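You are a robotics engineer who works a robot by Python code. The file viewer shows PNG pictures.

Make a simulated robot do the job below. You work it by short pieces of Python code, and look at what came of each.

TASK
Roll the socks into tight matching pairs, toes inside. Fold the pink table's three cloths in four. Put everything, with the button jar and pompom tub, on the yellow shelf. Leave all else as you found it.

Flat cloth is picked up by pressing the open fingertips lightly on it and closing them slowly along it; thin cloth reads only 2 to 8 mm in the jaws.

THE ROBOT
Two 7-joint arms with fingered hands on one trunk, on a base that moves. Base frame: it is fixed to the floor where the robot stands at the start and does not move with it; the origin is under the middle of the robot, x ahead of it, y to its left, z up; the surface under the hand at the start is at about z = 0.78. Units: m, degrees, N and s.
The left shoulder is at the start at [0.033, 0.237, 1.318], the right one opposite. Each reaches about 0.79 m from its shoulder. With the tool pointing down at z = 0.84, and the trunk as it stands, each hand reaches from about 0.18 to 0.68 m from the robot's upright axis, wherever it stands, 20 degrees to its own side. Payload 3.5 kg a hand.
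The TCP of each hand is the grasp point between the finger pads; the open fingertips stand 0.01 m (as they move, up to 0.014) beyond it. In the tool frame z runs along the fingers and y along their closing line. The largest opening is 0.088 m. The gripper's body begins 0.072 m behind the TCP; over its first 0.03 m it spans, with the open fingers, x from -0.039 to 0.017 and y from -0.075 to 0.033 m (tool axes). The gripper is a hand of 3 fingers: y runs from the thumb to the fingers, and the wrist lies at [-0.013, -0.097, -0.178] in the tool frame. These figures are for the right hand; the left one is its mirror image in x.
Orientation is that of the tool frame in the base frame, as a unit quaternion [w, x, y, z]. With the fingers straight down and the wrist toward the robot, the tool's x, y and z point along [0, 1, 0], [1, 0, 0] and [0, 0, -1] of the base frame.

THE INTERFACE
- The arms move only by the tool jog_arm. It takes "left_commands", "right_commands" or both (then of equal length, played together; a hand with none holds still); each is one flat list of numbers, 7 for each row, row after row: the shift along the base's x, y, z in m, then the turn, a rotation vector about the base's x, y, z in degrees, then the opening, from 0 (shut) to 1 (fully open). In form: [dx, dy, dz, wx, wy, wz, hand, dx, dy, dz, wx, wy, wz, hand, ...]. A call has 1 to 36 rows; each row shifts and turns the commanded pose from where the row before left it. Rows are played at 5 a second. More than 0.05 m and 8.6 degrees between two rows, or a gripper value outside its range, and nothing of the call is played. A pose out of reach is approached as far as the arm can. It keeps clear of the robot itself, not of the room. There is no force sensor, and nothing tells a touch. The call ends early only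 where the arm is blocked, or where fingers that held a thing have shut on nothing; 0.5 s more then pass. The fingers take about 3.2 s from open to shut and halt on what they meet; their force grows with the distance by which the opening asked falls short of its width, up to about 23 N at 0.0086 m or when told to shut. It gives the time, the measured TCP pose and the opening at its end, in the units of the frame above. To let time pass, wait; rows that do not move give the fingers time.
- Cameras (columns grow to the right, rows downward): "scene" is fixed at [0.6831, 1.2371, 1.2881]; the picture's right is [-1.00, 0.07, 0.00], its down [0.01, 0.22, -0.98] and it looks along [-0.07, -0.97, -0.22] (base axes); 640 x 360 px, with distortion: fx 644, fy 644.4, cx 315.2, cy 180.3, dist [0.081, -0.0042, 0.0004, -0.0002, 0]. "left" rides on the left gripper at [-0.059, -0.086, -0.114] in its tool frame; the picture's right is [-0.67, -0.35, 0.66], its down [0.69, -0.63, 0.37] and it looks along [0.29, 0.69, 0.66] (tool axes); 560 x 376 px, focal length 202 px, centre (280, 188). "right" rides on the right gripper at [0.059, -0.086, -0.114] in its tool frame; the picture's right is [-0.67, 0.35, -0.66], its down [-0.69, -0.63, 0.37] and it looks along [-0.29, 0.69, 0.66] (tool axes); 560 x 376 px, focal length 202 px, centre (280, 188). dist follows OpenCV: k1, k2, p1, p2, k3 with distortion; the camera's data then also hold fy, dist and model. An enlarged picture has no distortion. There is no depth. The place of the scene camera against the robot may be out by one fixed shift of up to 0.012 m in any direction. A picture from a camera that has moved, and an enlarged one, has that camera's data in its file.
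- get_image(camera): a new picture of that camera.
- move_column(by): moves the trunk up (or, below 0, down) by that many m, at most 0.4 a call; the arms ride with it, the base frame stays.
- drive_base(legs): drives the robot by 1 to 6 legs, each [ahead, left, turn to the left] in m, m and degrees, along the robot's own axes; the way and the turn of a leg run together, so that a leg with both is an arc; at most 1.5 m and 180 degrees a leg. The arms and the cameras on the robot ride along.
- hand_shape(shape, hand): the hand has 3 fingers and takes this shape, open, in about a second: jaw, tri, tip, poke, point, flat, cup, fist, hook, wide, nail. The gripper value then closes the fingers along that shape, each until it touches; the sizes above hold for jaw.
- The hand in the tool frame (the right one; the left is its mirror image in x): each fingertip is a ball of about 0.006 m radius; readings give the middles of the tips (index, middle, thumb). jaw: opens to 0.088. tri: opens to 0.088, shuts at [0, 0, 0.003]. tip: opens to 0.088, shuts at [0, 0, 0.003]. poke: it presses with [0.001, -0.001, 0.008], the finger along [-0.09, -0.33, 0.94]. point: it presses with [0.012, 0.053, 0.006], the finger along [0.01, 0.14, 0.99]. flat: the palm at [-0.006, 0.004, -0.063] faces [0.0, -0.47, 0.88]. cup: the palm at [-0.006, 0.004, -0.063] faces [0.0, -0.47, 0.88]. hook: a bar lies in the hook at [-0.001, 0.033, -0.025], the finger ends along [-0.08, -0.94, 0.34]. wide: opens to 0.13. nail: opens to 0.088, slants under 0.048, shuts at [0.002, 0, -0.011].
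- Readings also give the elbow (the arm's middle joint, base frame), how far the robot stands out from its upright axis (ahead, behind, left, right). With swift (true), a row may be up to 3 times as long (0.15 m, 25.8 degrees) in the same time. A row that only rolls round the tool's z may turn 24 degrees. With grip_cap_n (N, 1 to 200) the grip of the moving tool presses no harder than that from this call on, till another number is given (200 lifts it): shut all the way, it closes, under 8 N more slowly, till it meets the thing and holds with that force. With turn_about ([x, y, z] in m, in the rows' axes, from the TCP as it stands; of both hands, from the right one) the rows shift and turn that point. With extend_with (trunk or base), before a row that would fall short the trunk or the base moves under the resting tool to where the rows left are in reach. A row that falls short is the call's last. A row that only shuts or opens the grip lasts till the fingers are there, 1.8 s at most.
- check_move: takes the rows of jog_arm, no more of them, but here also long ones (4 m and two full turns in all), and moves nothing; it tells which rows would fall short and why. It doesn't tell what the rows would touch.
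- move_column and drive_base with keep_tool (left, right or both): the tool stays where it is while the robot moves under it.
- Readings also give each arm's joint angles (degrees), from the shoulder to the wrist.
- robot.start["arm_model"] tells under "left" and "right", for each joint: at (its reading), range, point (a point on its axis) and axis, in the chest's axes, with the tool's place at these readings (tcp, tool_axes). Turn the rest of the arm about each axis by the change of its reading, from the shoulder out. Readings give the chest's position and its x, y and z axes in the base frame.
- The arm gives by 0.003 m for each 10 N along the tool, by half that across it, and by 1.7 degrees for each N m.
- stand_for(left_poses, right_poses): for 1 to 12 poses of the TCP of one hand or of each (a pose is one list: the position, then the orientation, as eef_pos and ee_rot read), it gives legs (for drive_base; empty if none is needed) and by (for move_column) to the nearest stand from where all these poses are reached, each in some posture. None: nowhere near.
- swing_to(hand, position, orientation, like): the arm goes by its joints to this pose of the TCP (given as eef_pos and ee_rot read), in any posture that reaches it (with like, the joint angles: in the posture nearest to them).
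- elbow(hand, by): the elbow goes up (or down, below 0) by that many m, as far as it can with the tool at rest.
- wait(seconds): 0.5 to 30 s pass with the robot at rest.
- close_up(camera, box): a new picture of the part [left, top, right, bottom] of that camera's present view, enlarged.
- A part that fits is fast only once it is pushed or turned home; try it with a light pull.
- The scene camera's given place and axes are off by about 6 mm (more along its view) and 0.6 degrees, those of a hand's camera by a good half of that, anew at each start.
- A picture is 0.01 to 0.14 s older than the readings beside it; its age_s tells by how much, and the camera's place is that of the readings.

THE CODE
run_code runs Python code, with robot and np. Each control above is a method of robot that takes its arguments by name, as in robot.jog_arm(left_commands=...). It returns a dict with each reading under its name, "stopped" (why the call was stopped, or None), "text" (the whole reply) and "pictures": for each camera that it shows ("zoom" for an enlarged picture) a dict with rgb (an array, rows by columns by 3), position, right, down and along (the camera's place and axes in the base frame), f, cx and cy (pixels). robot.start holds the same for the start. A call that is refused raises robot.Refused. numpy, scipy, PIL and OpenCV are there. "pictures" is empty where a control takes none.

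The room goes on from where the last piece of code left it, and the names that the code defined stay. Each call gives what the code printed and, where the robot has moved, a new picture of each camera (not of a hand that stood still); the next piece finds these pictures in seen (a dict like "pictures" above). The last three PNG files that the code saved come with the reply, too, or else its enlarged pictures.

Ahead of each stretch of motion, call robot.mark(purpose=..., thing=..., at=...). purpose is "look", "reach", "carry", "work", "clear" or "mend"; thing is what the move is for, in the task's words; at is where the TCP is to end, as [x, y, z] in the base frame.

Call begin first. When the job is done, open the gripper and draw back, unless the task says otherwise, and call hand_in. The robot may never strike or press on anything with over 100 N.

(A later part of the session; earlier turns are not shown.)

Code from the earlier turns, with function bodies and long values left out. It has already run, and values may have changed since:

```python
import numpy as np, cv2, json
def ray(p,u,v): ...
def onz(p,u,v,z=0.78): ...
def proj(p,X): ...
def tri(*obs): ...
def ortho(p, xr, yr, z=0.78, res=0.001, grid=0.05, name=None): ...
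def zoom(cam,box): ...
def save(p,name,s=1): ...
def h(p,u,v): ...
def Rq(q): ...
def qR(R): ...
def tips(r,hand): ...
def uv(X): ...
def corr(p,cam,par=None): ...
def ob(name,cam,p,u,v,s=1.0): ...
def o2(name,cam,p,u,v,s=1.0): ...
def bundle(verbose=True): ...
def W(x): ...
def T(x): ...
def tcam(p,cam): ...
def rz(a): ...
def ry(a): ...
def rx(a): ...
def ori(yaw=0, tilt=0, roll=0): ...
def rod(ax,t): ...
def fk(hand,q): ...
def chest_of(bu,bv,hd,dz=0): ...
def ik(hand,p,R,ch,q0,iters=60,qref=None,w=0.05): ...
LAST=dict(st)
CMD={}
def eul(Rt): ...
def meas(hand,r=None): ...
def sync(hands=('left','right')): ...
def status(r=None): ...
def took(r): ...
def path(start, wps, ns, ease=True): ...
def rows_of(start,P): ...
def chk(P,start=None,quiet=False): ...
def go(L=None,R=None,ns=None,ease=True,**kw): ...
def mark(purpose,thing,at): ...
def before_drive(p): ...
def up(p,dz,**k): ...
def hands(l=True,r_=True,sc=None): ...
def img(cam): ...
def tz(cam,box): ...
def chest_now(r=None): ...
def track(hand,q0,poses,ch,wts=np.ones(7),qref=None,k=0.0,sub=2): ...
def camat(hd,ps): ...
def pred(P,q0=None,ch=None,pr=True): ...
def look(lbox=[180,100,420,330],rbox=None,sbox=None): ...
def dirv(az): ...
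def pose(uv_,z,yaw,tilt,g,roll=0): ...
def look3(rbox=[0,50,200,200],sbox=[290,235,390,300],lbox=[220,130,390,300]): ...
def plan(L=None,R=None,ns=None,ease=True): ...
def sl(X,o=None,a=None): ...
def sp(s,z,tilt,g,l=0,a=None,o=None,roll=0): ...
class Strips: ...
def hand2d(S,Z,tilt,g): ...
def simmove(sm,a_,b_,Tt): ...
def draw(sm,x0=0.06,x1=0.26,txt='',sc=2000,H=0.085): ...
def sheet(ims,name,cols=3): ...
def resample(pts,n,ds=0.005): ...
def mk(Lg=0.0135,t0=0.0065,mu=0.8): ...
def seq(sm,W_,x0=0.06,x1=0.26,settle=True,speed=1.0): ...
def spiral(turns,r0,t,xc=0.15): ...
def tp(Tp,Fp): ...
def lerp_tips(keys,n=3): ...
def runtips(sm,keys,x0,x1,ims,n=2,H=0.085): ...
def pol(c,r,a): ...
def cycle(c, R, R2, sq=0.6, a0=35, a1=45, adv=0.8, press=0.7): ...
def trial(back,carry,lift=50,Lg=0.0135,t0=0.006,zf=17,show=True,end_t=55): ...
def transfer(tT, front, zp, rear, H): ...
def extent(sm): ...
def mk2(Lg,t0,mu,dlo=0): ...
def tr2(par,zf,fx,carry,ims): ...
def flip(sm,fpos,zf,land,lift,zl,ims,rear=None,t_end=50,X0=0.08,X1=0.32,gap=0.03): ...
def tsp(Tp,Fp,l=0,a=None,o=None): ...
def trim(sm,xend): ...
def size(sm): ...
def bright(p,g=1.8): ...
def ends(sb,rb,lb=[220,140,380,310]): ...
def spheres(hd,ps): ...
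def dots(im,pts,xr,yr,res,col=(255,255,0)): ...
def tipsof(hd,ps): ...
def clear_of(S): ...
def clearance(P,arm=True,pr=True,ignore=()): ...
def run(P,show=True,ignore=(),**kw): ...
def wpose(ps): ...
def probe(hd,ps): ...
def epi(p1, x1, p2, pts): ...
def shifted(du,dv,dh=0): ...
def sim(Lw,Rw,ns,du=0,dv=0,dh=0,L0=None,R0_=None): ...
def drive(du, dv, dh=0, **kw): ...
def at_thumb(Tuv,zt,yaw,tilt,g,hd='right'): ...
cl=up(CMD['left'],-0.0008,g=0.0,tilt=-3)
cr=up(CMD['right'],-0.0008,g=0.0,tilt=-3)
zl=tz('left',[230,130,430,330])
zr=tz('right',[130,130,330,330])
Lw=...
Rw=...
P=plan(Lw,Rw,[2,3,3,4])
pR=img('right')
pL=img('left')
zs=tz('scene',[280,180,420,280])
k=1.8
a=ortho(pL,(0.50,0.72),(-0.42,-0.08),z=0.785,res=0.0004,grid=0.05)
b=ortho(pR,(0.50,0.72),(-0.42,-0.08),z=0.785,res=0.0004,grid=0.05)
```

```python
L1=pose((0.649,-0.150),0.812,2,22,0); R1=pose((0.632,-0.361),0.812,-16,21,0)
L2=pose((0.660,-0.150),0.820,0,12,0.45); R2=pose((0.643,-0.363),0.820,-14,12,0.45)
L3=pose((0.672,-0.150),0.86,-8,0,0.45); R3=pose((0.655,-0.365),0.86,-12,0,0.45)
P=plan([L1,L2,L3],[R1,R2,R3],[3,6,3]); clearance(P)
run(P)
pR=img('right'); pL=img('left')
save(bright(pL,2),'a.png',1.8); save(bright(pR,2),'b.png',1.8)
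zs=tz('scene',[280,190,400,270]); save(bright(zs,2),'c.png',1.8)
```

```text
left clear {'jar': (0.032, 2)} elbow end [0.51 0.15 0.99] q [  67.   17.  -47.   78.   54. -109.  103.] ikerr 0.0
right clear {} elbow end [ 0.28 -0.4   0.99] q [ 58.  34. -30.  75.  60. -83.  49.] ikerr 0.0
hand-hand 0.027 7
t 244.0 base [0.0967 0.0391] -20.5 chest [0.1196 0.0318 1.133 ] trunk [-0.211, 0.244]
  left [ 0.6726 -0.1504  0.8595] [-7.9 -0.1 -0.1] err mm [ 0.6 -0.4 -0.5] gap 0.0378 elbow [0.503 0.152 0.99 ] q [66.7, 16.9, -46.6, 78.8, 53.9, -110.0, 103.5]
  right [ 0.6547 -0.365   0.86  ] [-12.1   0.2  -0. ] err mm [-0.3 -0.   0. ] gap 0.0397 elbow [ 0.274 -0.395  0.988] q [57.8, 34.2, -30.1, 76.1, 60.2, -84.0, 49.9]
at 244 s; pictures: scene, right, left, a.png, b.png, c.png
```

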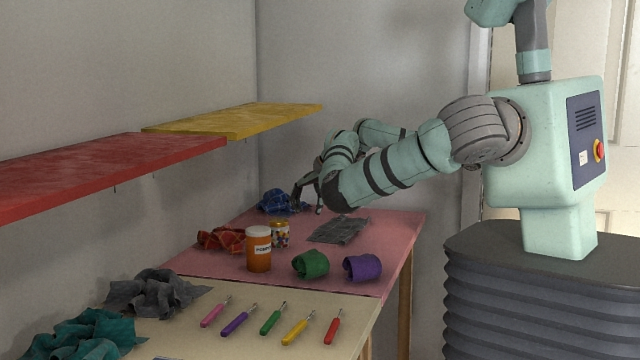

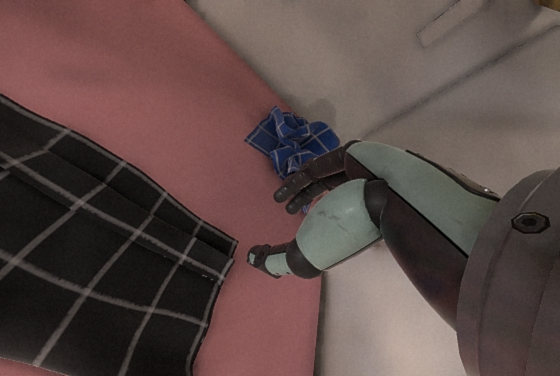

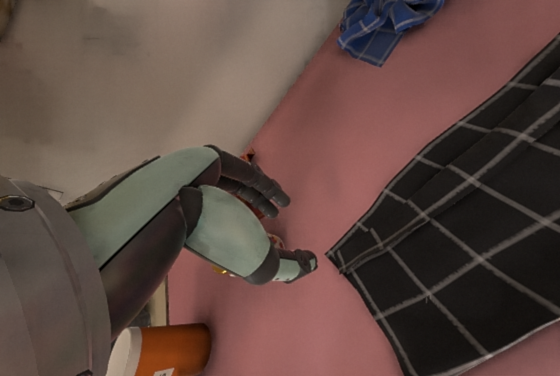

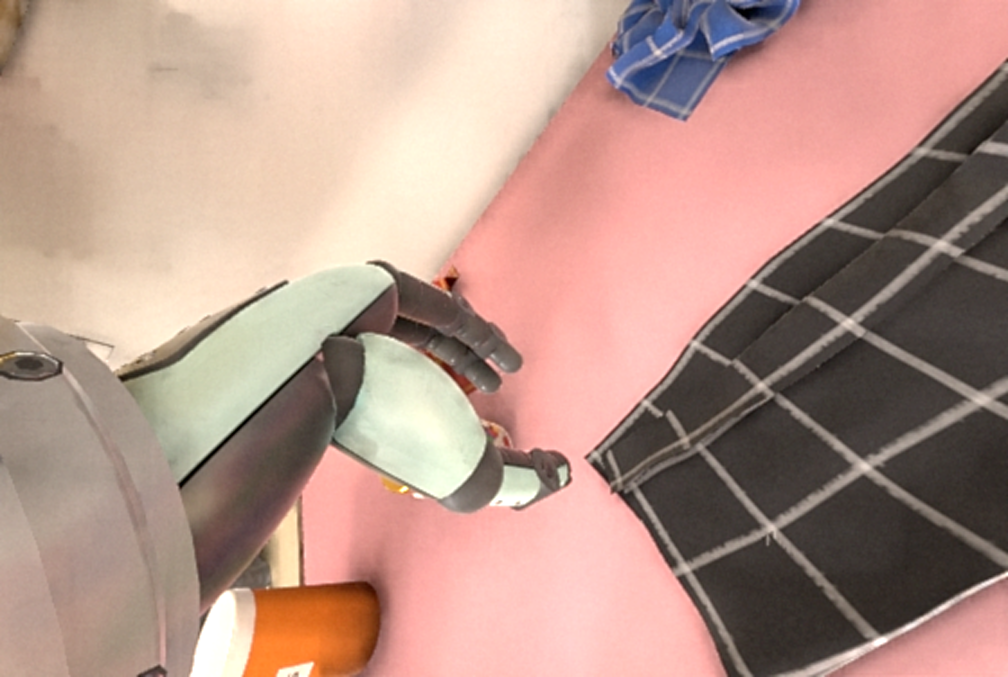

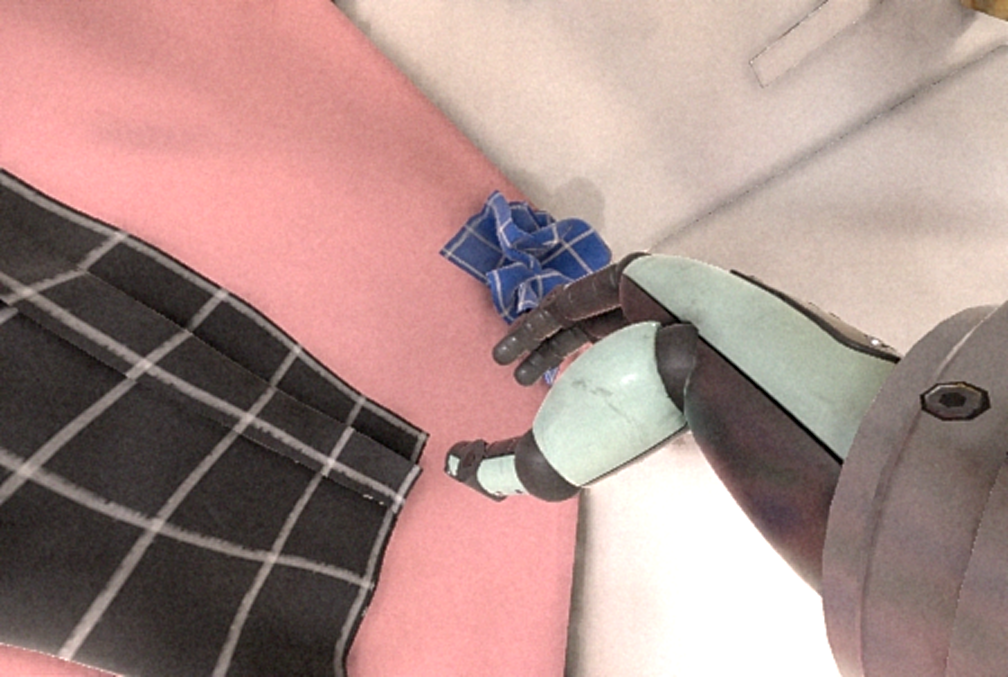

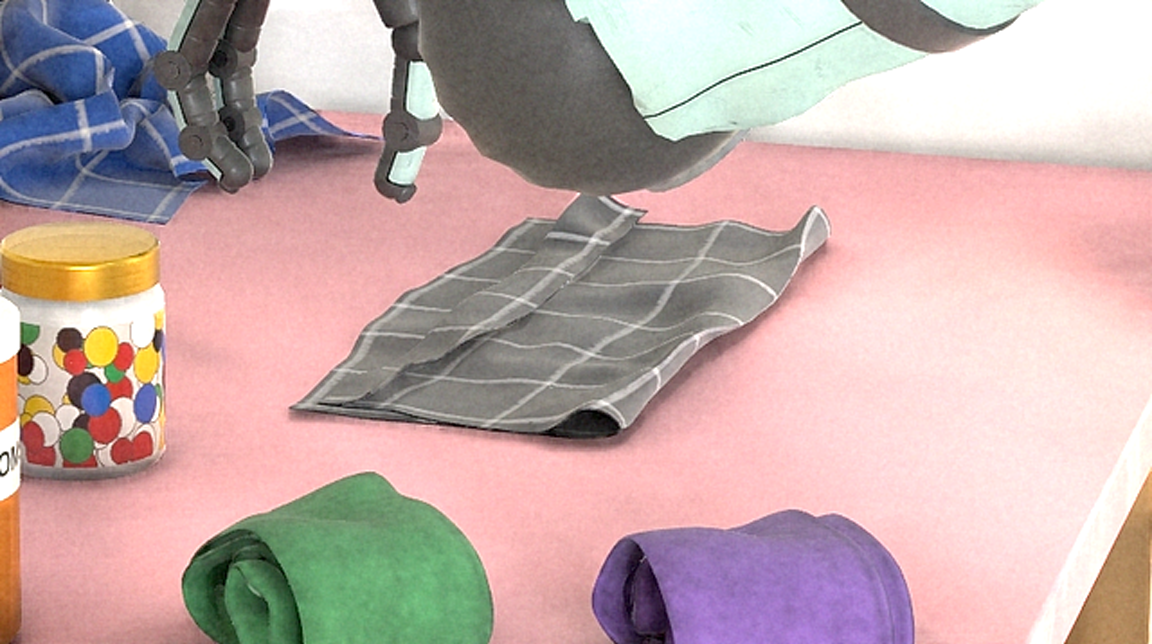

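```python
zs=tz('scene',[305,205,360,245]); save(bright(zs,2),'a.png',2)
zr=tz('right',[90,180,270,330]); save(bright(zr,2.8),'b.png',2)
zl=tz('left',[310,150,490,300]); save(bright(zl,2.8),'c.png',2)
```

```text
at 244 s; pictures: a.png, b.png, c.png
```

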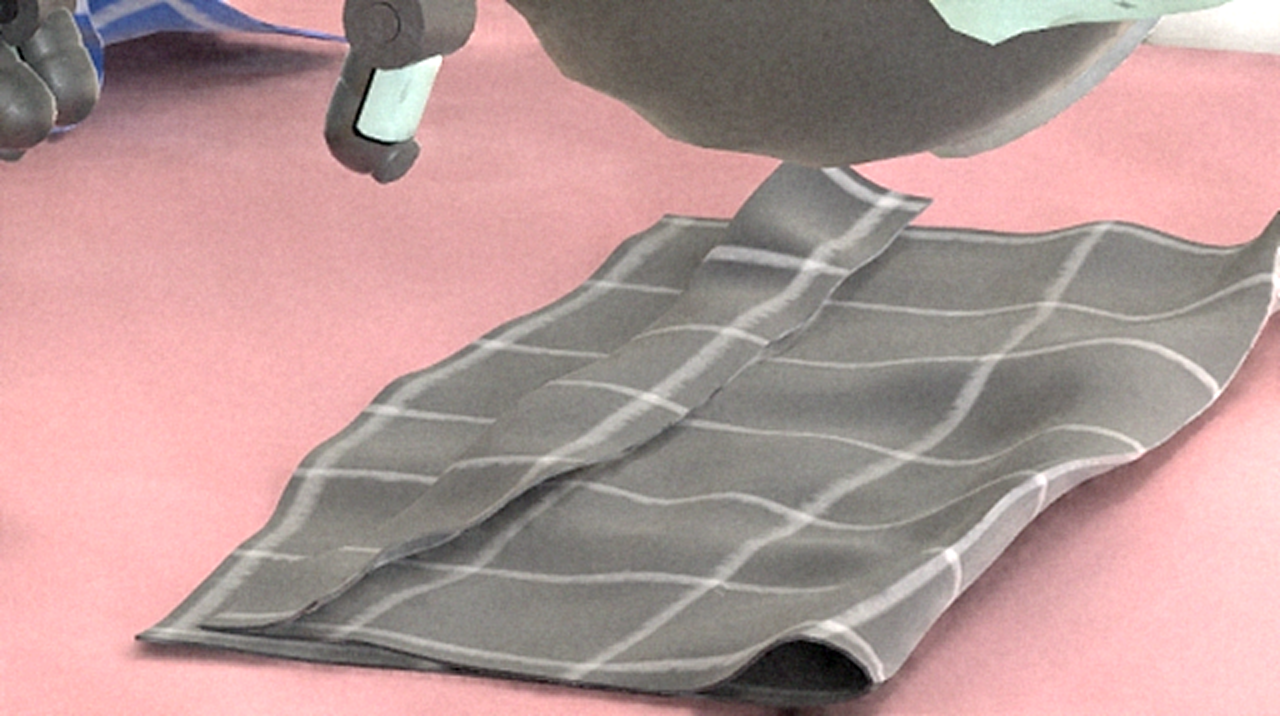

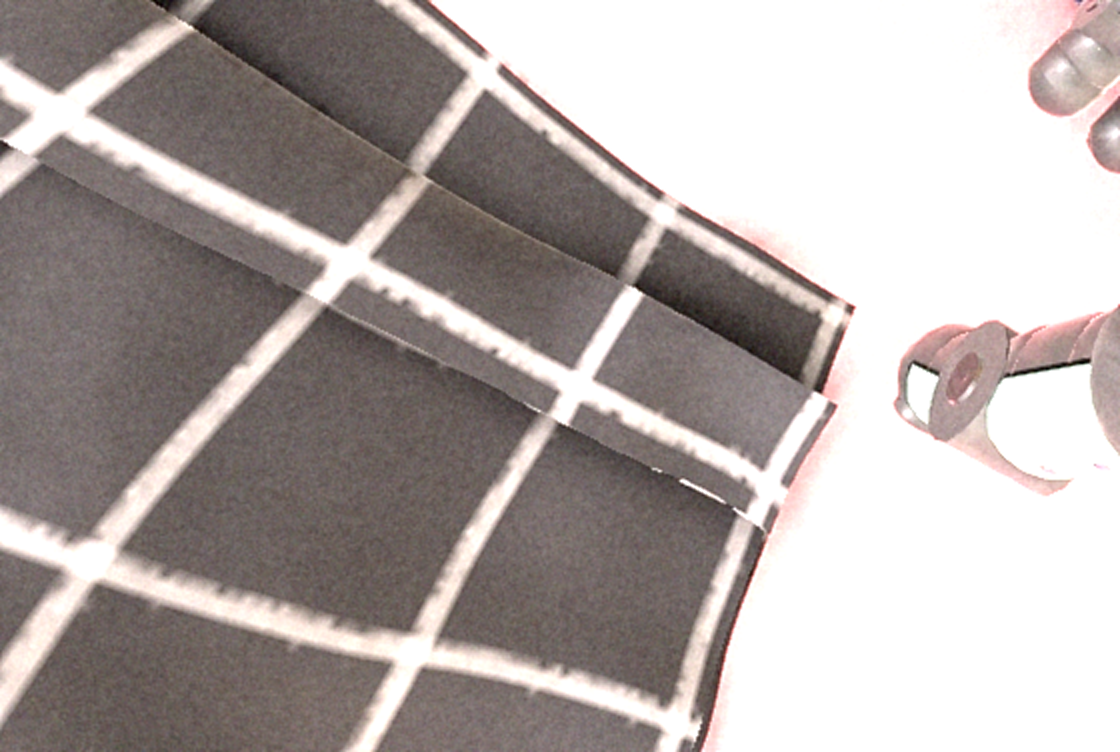

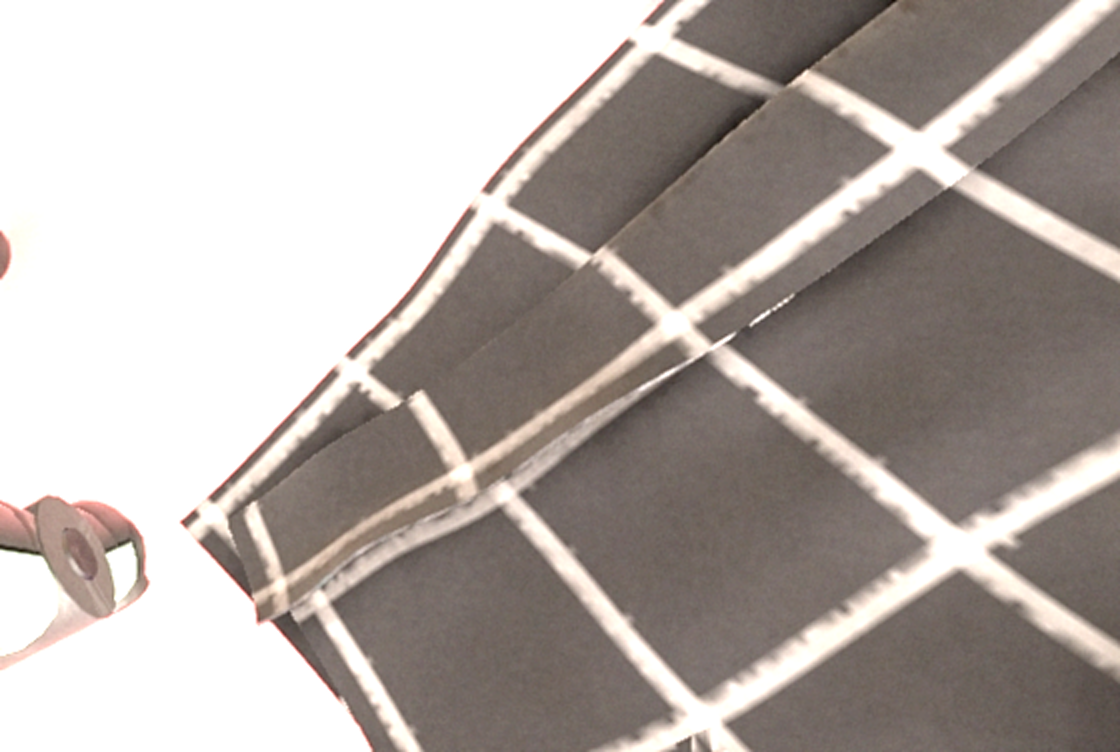

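```python
print('R tip',tri(h(zr,768,535),h(zs,932,200)))
print('R hem x',tri(h(zr,765,492),h(zs,885,202)))
print('R crest',tri(h(zr,815,398),h(zs,822,168)))
print('R1 edge',tri(h(zr,558,420),h(zs,850,270)),'crest',tri(h(zr,630,290),h(zs,708,255)))
print('R2 edge',tri(h(zr,320,297),h(zs,770,345)),'crest',tri(h(zr,418,175),h(zs,640,335)))
print('mid edge',tri(h(zr,20,152),h(zs,688,412)),'crest',tri(h(zr,180,20),h(zs,550,385)))
print('L2 edge',tri(h(zl,700,355),h(zs,572,470)),'crest',tri(h(zl,602,255),h(zs,450,467)))
print('L1 edge',tri(h(zl,470,497),h(zs,385,553)),'crest',tri(h(zl,418,397),h(zs,340,550)))
print('L tip',tri(h(zl,258,622),h(zs,305,612)),'crest',tri(h(zl,232,515),h(zs,200,628)))
print('lower corners',tri(h(zl,182,522),h(zs,135,637)),tri(h(zr,854,308),h(zs,665,215)))
print('top layer line4',tri(h(zr,420,650),h(zs,1052,303)),tri(h(zr,90,560),h(zs,988,357)),tri(h(zl,705,715),h(zs,712,582)))
```

```text
R tip (array([ 0.6169, -0.3732,  0.7903]), [0.0001, 0.0001])
R hem x (array([ 0.6234, -0.3698,  0.7903]), [0.0004, 0.0004])
R crest (array([ 0.6369, -0.3705,  0.7954]), [0.0024, 0.0024])
R1 edge (array([ 0.6211, -0.3326,  0.7894]), [0.0005, 0.0005]) crest (array([ 0.6442, -0.3332,  0.7899]), [0.0002, 0.0002])
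R2 edge (array([ 0.6247, -0.2942,  0.7875]), [0.0007, 0.0007]) crest (array([ 0.6462, -0.2956,  0.7872]), [0.001, 0.001])
mid edge (array([ 0.6273, -0.2548,  0.7876]), [0.0003, 0.0003]) crest (array([ 0.6506, -0.2577,  0.7895]), [0.0011, 0.0011])
L2 edge (array([ 0.6343, -0.215 ,  0.7892]), [0.0003, 0.0003]) crest (array([ 0.6549, -0.22  ,  0.7866]), [0.0, 0.0])
L1 edge (array([ 0.648 , -0.1751,  0.7856]), [0.0043, 0.0043]) crest (array([ 0.6613, -0.1825,  0.7842]), [0.0001, 0.0001])
L tip (array([ 0.6523, -0.1347,  0.7897]), [0.0003, 0.0003]) crest (array([ 0.6709, -0.1421,  0.7838]), [0.0004, 0.0004])
lower corners (array([ 0.6776, -0.1333,  0.7843]), [0.0001, 0.0001]) (array([ 0.6625, -0.3772,  0.7833]), [0.0, 0.0])
top layer line4 (array([ 0.5881, -0.3309,  0.7869]), [0.0007, 0.0007]) (array([ 0.5884, -0.2903,  0.7894]), [0.0, 0.0]) (array([ 0.6033, -0.1761,  0.7862]), [0.0002, 0.0002])
at 244 s; pictures: none, as the robot has not moved
```

```python
edgeS=[(305,612),(330,592),(362,573),(388,561),(440,543),(480,520),(530,488),(575,470),(620,455),(688,413)]
for x in [(258,622),(300,595),(350,555),(410,525),(470,497),(540,450),(620,400),(700,355)]: print('edge',x,epi(zl,x,zs,edgeS))
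crestS=[(200,628),(230,600),(280,570),(340,550),(390,520),(450,467),(500,420),(550,385)]
for x in [(232,515),(320,452),(418,397),(510,325),(602,255)]: print('crest',x,onz(*h(zl,*x),0.7845))
zs3=tz('scene',[310,228,338,246]); save(bright(zs3,2.2),'a.png',1.8)
zl3=tz('left',[325,205,425,280]); save(bright(zl3,2.2),'b.png',1.8)
```

```text
edge (258, 622) (array([ 0.6518, -0.1351,  0.7905]), np.float64(0.0), array([311., 607.]))
edge (300, 595) (array([ 0.6496, -0.1443,  0.7914]), np.float64(0.0), array([343., 584.]))
edge (350, 555) (array([ 0.6487, -0.1553,  0.7904]), np.float64(0.0), array([371., 569.]))
edge (410, 525) (array([ 0.6456, -0.1662,  0.7899]), np.float64(0.0), array([412., 553.]))
edge (470, 497) (array([ 0.6422, -0.1763,  0.7898]), np.float64(0.0), array([453., 535.]))
edge (540, 450) (array([ 0.6398, -0.1893,  0.7898]), np.float64(0.0), array([492., 512.]))
edge (620, 400) (array([ 0.6369, -0.2028,  0.7901]), np.float64(0.0), array([536., 486.]))
edge (700, 355) (array([ 0.6339, -0.215 ,  0.7894]), np.float64(0.0), array([577., 469.]))
crest (232, 515) [ 0.671  -0.1422  0.7845]
crest (320, 452) [ 0.6671 -0.163   0.7845]
crest (418, 397) [ 0.6613 -0.1825  0.7845]
crest (510, 325) [ 0.6585 -0.2021  0.7845]
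crest (602, 255) [ 0.6557 -0.2203  0.7845]
at 244 s; pictures: a.png, b.png
```

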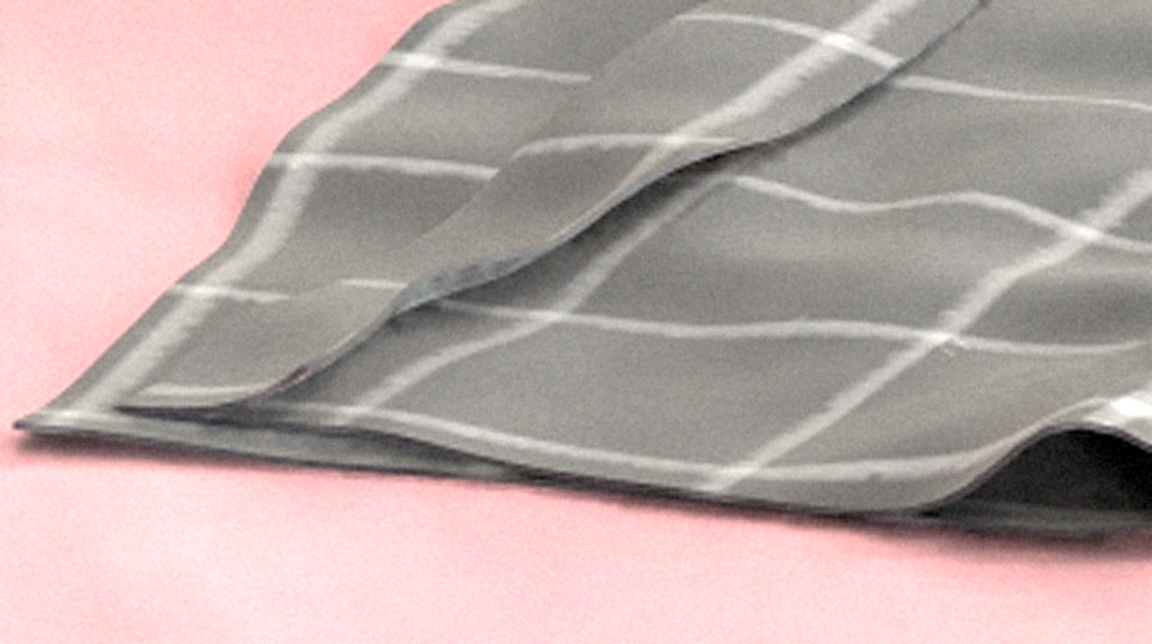

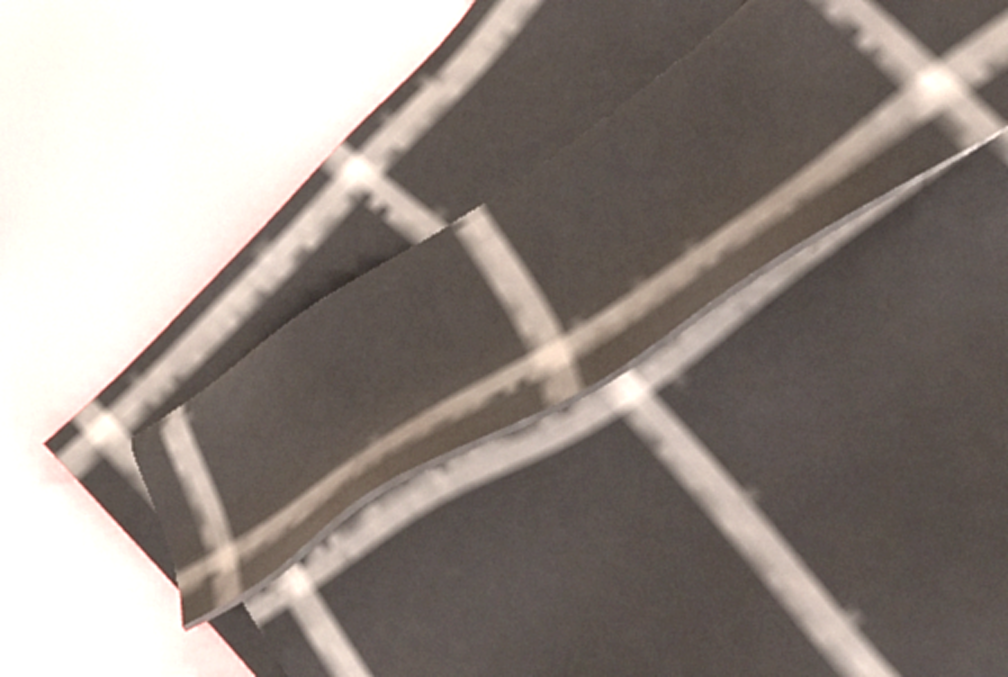

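```python
o0=np.array([0.669,-0.157]); az=-15
F=(5,7.3)
a0=tsp((-35,30),(6,28)); a1=tsp((-34,9.6),F)
arc=[tsp(x,F) for x in [(-25,9.8),(-21.5,12.5),(-17.5,16)]]
print(np.round([a0,a1]+arc,3))
P=plan([a0,a1],None,[3,3]); clearance(P)
mark('mend','black cloth',a1)
run(P,grip_cap_n=9,show=False)
zs3=tz('scene',[305,222,345,247]); save(bright(zs3,2.2),'a.png',1.5)
P=plan(arc,None,[3,2,2],ease=False); run(P)
zs3=tz('scene',[305,222,345,247]); save(bright(zs3,2.2),'b.png',1.5)
zl3=tz('left',[250,170,370,270]); save(bright(zl3,2.2),'c.png',1.6)
```

```text
[[  0.655  -0.153   0.813 -15.      2.793   0.      0.33 ]
 [  0.655  -0.153   0.793 -15.      3.375   0.      0.308]
 [  0.66   -0.154   0.793 -15.      4.764   0.      0.206]
 [  0.661  -0.155   0.794 -15.     11.102   0.      0.171]
 [  0.664  -0.156   0.796 -15.     21.14    0.      0.138]]
left clear {'jar': (0.042, 0), 'table(body)': (0.043, 5)} elbow end [0.5  0.16 0.97] q [ 63.  16. -52.  74.  50. -96.  94.] ikerr 0.0
hand-hand 0.043 0
t 247.5 base [0.0967 0.0391] -20.5 chest [0.1197 0.0316 1.1329] trunk [-0.211, 0.244]
  left [ 0.6639 -0.1558  0.7953] [-15.1  21.1  -0.2] err mm [ 0.1 -0.2 -0.7] gap 0.0135 elbow [0.497 0.117 1.004] q [71.0, 11.1, -44.9, 53.2, 68.1, -99.1, 81.0]
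  right [ 0.6546 -0.3651  0.86  ] [-12.1   0.2  -0. ] err mm [-0.4 -0.1  0. ] gap 0.0397 elbow [ 0.274 -0.395  0.988] q [57.8, 34.2, -30.1, 76.2, 60.2, -84.1, 50.0]
at 248 s; pictures: scene, left, a.png, b.png, c.png
```

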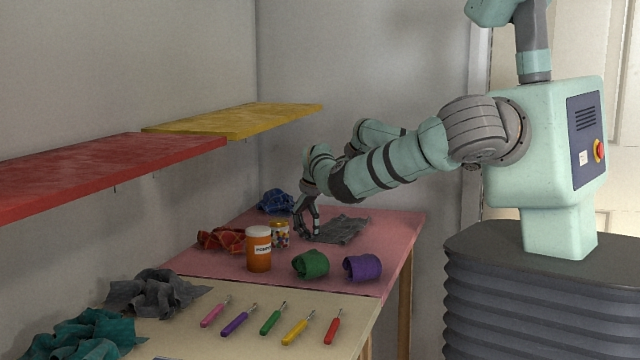

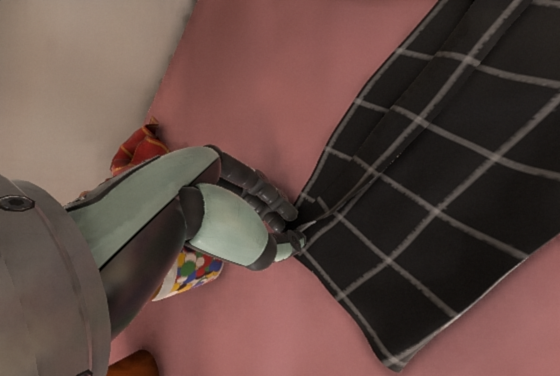

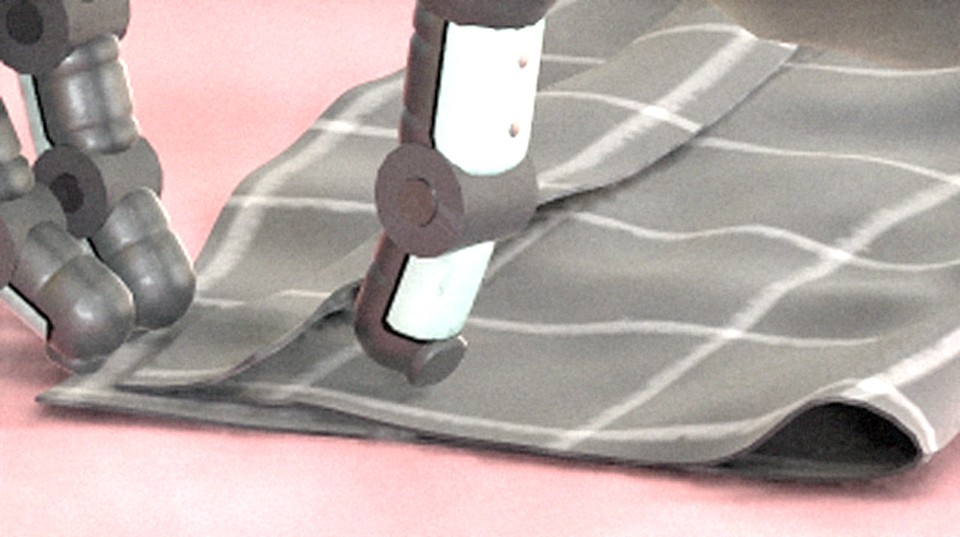

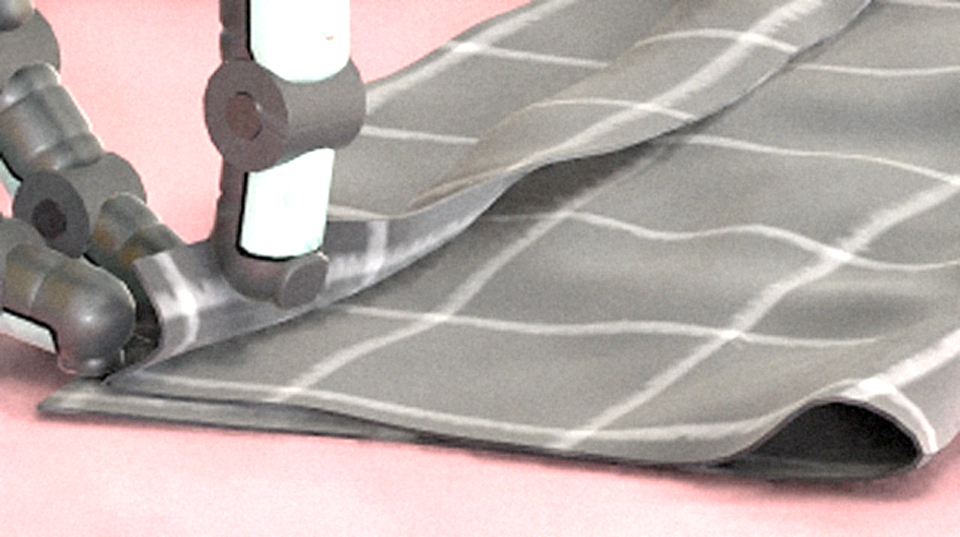

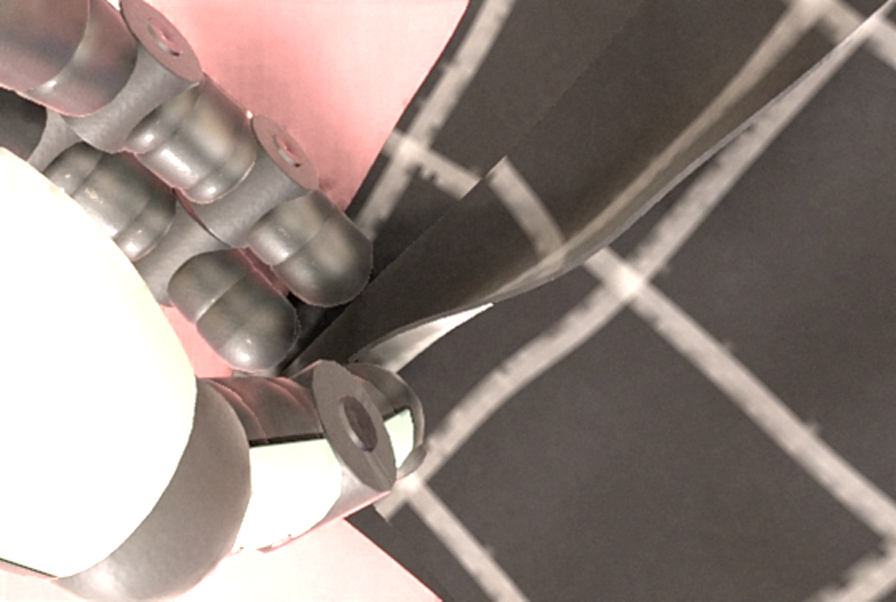

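```python
b1=tsp((-11,16),(5.5,10)); b2=tsp((-5,15.5),(6.2,11.2)); b2[6]=0
b3=sp(14,22,27,0,l=4)
P=plan([b1,b2,b2,b3],None,[2,2,1,3],ease=False); clearance(P)
run(P,grip_cap_n=6)
zs3=tz('scene',[300,203,372,248]); save(bright(zs3,2.2),'a.png',1.9)
zl3=tz('left',[250,60,520,290]); save(bright(zl3,2.2),'b.png',1.9)
zr3=tz('right',[0,60,300,330]); save(bright(zr3,2.4),'c.png',1.9)
```

```text
left clear {'shelf': (0.03, 7)} elbow end [0.49 0.07 1.04] q [ 80.   5. -42.  29.  72. -94.  67.] ikerr 0.0
t 250.4 base [0.0967 0.0391] -20.5 chest [0.1196 0.0315 1.1329] trunk [-0.211, 0.244]
  left [ 0.6833 -0.1573  0.8039] [-15.   26.9   0. ] err mm [-0.2 -0.5 -0.1] gap 0.0 elbow [0.494 0.078 1.041] q [79.3, 6.0, -41.6, 32.1, 71.9, -95.3, 68.9]
  right [ 0.6544 -0.3651  0.86  ] [-12.1   0.2  -0. ] err mm [-0.6 -0.1  0. ] gap 0.0397 elbow [ 0.274 -0.395  0.988] q [57.8, 34.2, -30.0, 76.2, 60.2, -84.1, 50.0]
at 251 s; pictures: scene, left, a.png, b.png, c.png
```

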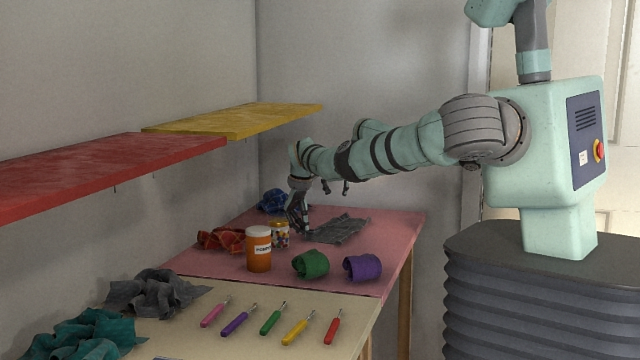

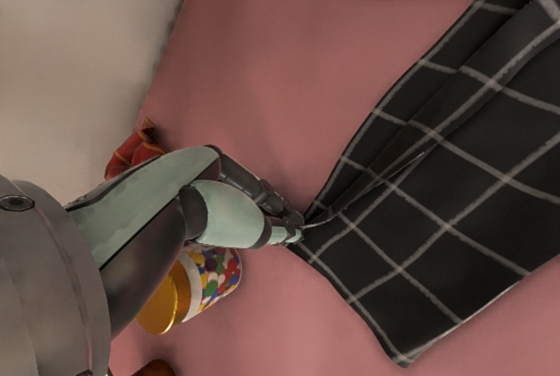

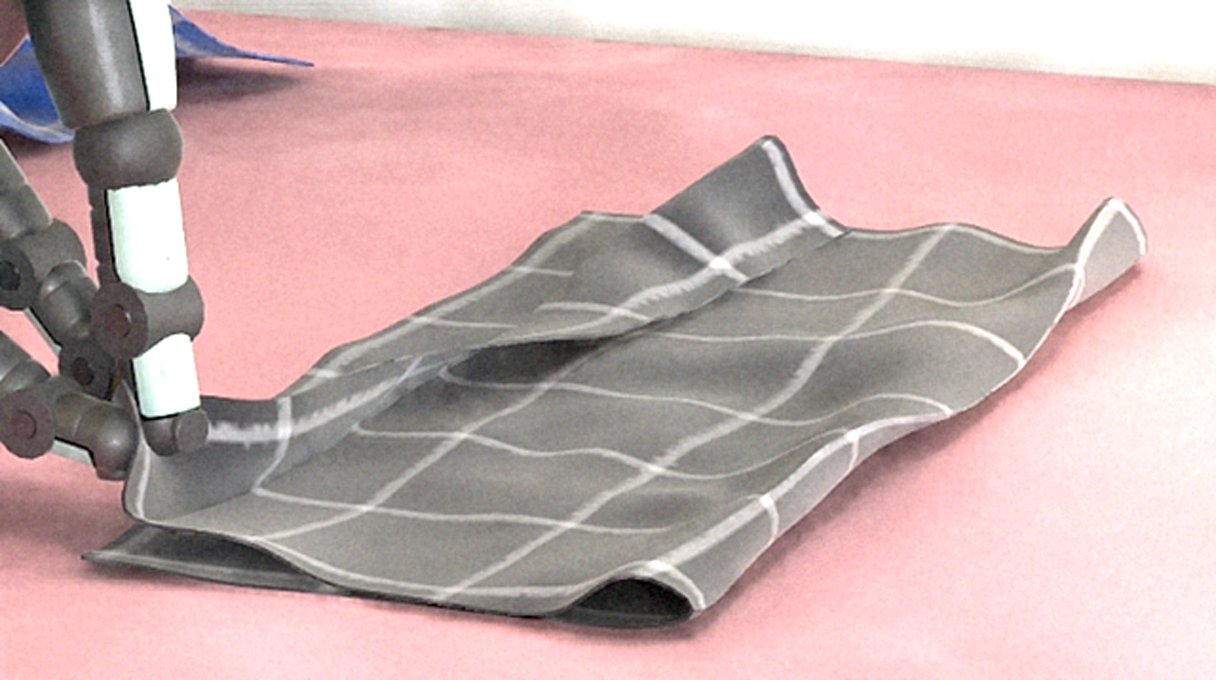

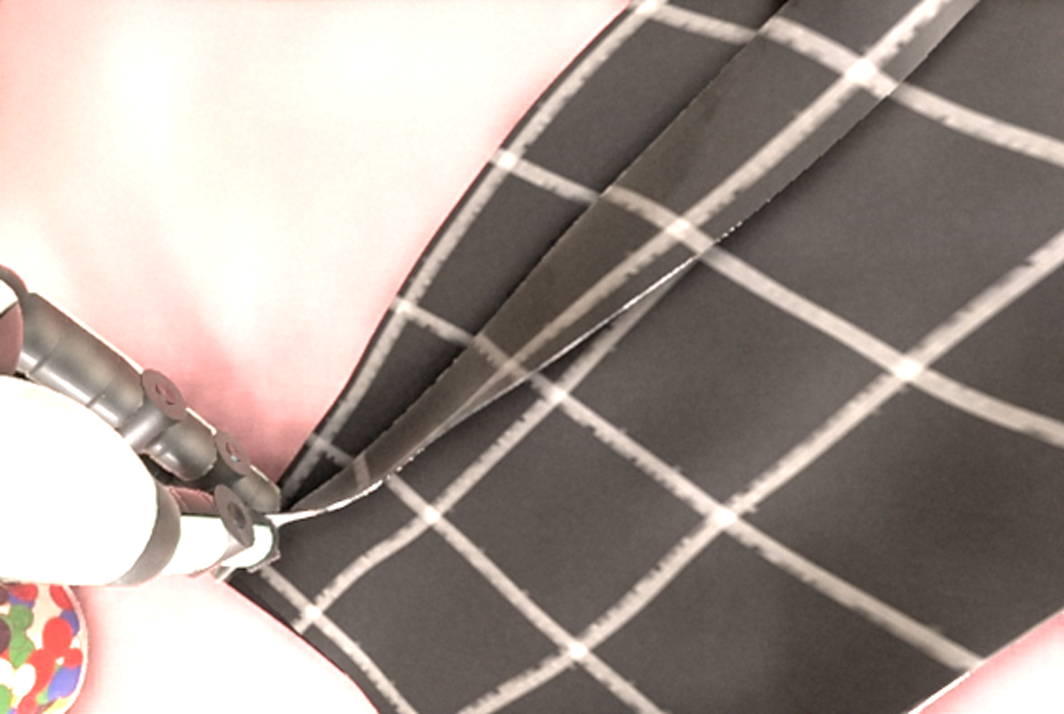

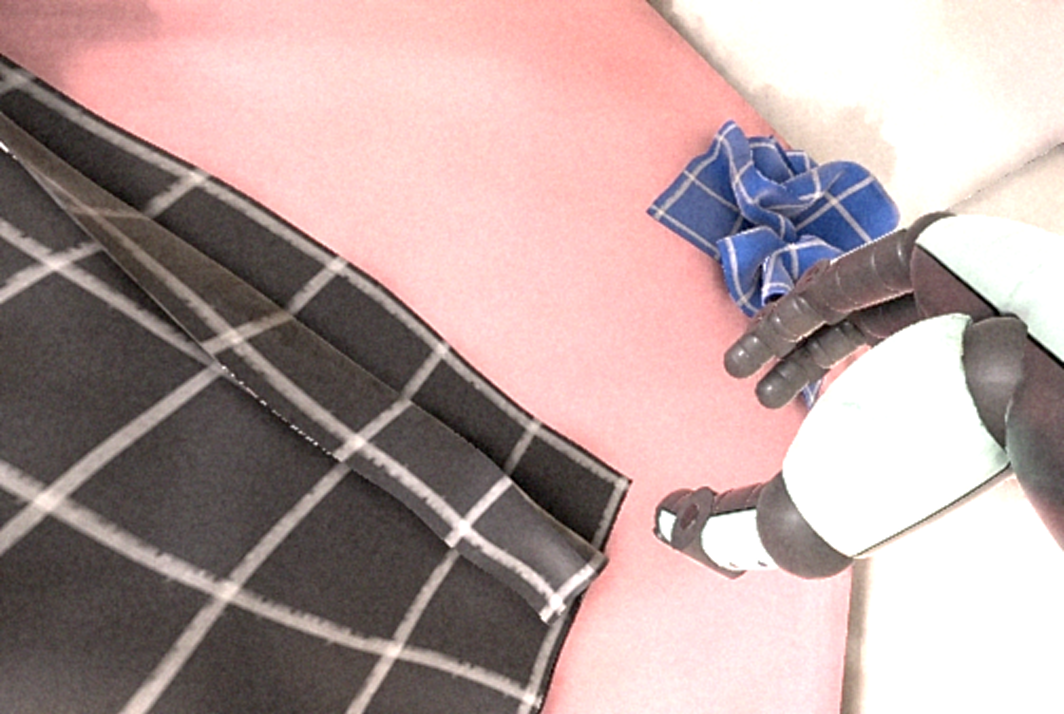

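```python
def hk(p,u,v,k): return (p,u/k,v/k)
k=1.9
print('L2 edge',tri(hk(zl3,523,380,k),hk(zr3,100,242,k)),'crest',tri(hk(zl3,480,342,k),hk(zr3,140,215,k)))
print('L3 edge',tri(hk(zl3,705,252,k),hk(zr3,218,363,k)),'crest',tri(hk(zl3,605,193,k),hk(zr3,292,315,k)))
print('R2 edge',tri(hk(zl3,890,88,k),hk(zr3,342,458,k)),'crest',tri(hk(zl3,772,22,k),hk(zr3,405,402,k)))
print('R1 edge',tri(hk(zs3,745,282,k),hk(zr3,452,543,k)),'crest',tri(hk(zs3,648,217,k),hk(zr3,508,480,k)))
print('R tip',tri(hk(zs3,850,232,k),hk(zr3,548,625,k)),'crest',tri(hk(zs3,770,136,k),hk(zr3,606,558,k)))
print('top line5 @L3',tri(hk(zl3,712,250,k),hk(zr3,222,368,k)),'@L2',tri(hk(zl3,558,397,k),hk(zr3,52,262,k)))
```

```text
L2 edge (array([ 0.6515, -0.2163,  0.7862]), [0.0013, 0.0013]) crest (array([ 0.6622, -0.2182,  0.789 ]), [0.0002, 0.0002])
L3 edge (array([ 0.6369, -0.2533,  0.7882]), [0.0005, 0.0005]) crest (array([ 0.6582, -0.2573,  0.7855]), [0.0003, 0.0003])
R2 edge (array([ 0.6279, -0.2901,  0.7879]), [0.0002, 0.0002]) crest (array([ 0.6498, -0.2952,  0.7878]), [0.0003, 0.0003])
R1 edge (array([ 0.6179, -0.3279,  0.7863]), [0.0008, 0.0008]) crest (array([ 0.6378, -0.3317,  0.7965]), [0.0009, 0.0009])
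R tip (array([ 0.6064, -0.3657,  0.7866]), [0.0007, 0.0007]) crest (array([ 0.6249, -0.369 ,  0.8038]), [0.0026, 0.0026])
top line5 @L3 (array([ 0.6362, -0.2545,  0.7875]), [0.0007, 0.0007]) @L2 (array([ 0.6428, -0.2157,  0.7879]), [0.0002, 0.0002])
at 251 s; pictures: none, as the robot has not moved
```

```python
def epik(p1,x1,p2,pts,k1,k2):
    return epi(p1,(x1[0]*2/k1,x1[1]*2/k1),p2,[(a*2/k2,b*2/k2) for a,b in pts])[:2]
eS=[(185,395),(280,398),(330,383),(400,362),(450,352),(520,342),(600,335),(650,320),(700,300),(745,282)]
for x in [(380,480),(440,432),(523,380),(600,326),(660,283),(705,252),(780,190),(890,88)]: print(x,epik(zl3,x,zs3,eS,k,k))
for x in [(50,185),(100,242),(160,305),(218,363),(280,417),(342,458)]: print('r',x,epik(zr3,x,zs3,eS,k,k))
zs4=tz('scene',[312,220,346,241]); save(bright(zs4,2.2),'a.png',1.8)
```

```text
(380, 480) (array([ 0.6623, -0.1824,  0.8025]), np.float64(0.0))
(440, 432) (array([ 0.6578, -0.1975,  0.8012]), np.float64(0.0001))
(523, 380) (array([ 0.6503, -0.2145,  0.8005]), np.float64(0.0))
(600, 326) (array([ 0.6445, -0.2303,  0.7983]), np.float64(0.0))
(660, 283) (array([ 0.6402, -0.2423,  0.7964]), np.float64(0.0001))
(705, 252) (array([ 0.6371, -0.2508,  0.7949]), np.float64(0.0))
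(780, 190) (array([ 0.6326, -0.2666,  0.7915]), np.float64(0.0001))
(890, 88) (array([ 0.6278, -0.29  ,  0.7879]), np.float64(0.0))
r (50, 185) (array([ 0.654 , -0.2085,  0.8004]), np.float64(0.0001))
r (100, 242) (array([ 0.6478, -0.2223,  0.7994]), np.float64(0.0))
r (160, 305) (array([ 0.6414, -0.2386,  0.7971]), np.float64(0.0001))
r (218, 363) (array([ 0.6357, -0.2548,  0.7941]), np.float64(0.0))
r (280, 417) (array([ 0.6308, -0.2725,  0.7903]), np.float64(0.0))
r (342, 458) (array([ 0.628 , -0.2902,  0.7879]), np.float64(0.0001))
at 251 s; pictures: a.png
```

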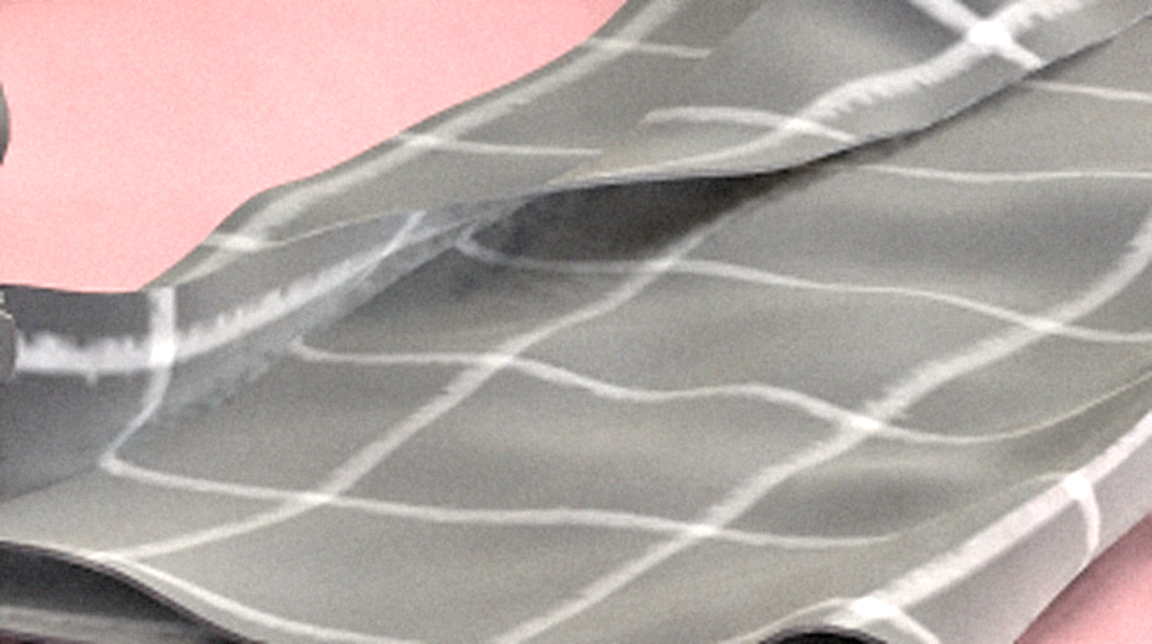

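```python
def tf(Tuv,zt,yaw,D,tilt=2,hd='right'): return at_thumb(Tuv,zt,yaw,tilt,(D-12)/88,hd)
ws=[tf((0.622,-0.250),0.825,14,46,0),tf((0.625,-0.243),0.7932,16,46,1),tf((0.648,-0.245),0.7930,14,25,3),tf((0.647,-0.268),0.7930,8,25,3),tf((0.641,-0.298),0.7930,0,25,3),tf((0.634,-0.333),0.7930,-6,25,3),tf((0.631,-0.352),0.7930,-8,25,3)]
P=plan(None,ws,[5,3,3,2,3,3,2]); print(clearance(P)); print(chk(P,quiet=True))
```

```text
right clear {'table(body)': (0.044, 7)} elbow end [ 0.27 -0.38  0.97] q [ 54.  32. -33.  71.  58. -75.  42.] ikerr 0.0
hand-hand 0.004 10
[('hand-hand', np.float64(0.004321463849697033))]
every row is in reach
at 251 s; pictures: scene
```

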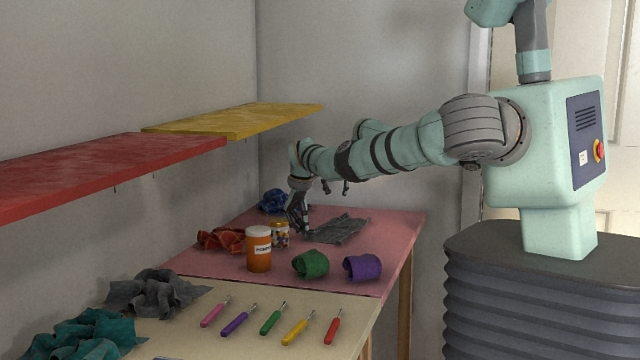

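```python
lh=up(CMD['left'],0,yaw=-22,roll=-9,tilt=25)
P=plan([lh]*5+[up(lh,0,yaw=-17,roll=-3),up(lh,0,yaw=-14,roll=0)],ws,[5,3,3,2,3,3,2]); clearance(P)
mark('mend','black cloth',ws[-1])
run(P)
zs3=tz('scene',[300,203,372,248]); save(bright(zs3,2.2),'a.png',1.9)
zr3=tz('right',[60,100,340,330]); save(bright(zr3,2.4),'c.png',1.9)
```

```text
left clear {'jar': (0.041, 15), 'shelf': (0.03, 1)} elbow end [0.5  0.08 1.03] q [ 78.   7. -42.  35.  70. -95.  72.] ikerr 0.0
right clear {'table(body)': (0.044, 7)} elbow end [ 0.27 -0.38  0.97] q [ 54.  32. -33.  71.  58. -75.  42.] ikerr 0.0
hand-hand 0.021 10
t 255.4 base [0.0967 0.0391] -20.5 chest [0.1195 0.0316 1.1329] trunk [-0.211, 0.244]
  left [ 0.6831 -0.1566  0.8032] [-14.   24.8   0.2] err mm [-0.5  0.1 -0.8] gap 0.0 elbow [0.496 0.089 1.031] q [77.1, 7.5, -42.0, 38.0, 70.1, -96.4, 73.0]
  right [ 0.643  -0.3537  0.7939] [-8.1  2.9  0.3] err mm [-0.4  0.1 -0.4] gap 0.0116 elbow [ 0.266 -0.385  0.964] q [53.8, 31.5, -32.2, 71.7, 58.0, -76.2, 42.2]
at 256 s; pictures: scene, right, a.png, c.png
```

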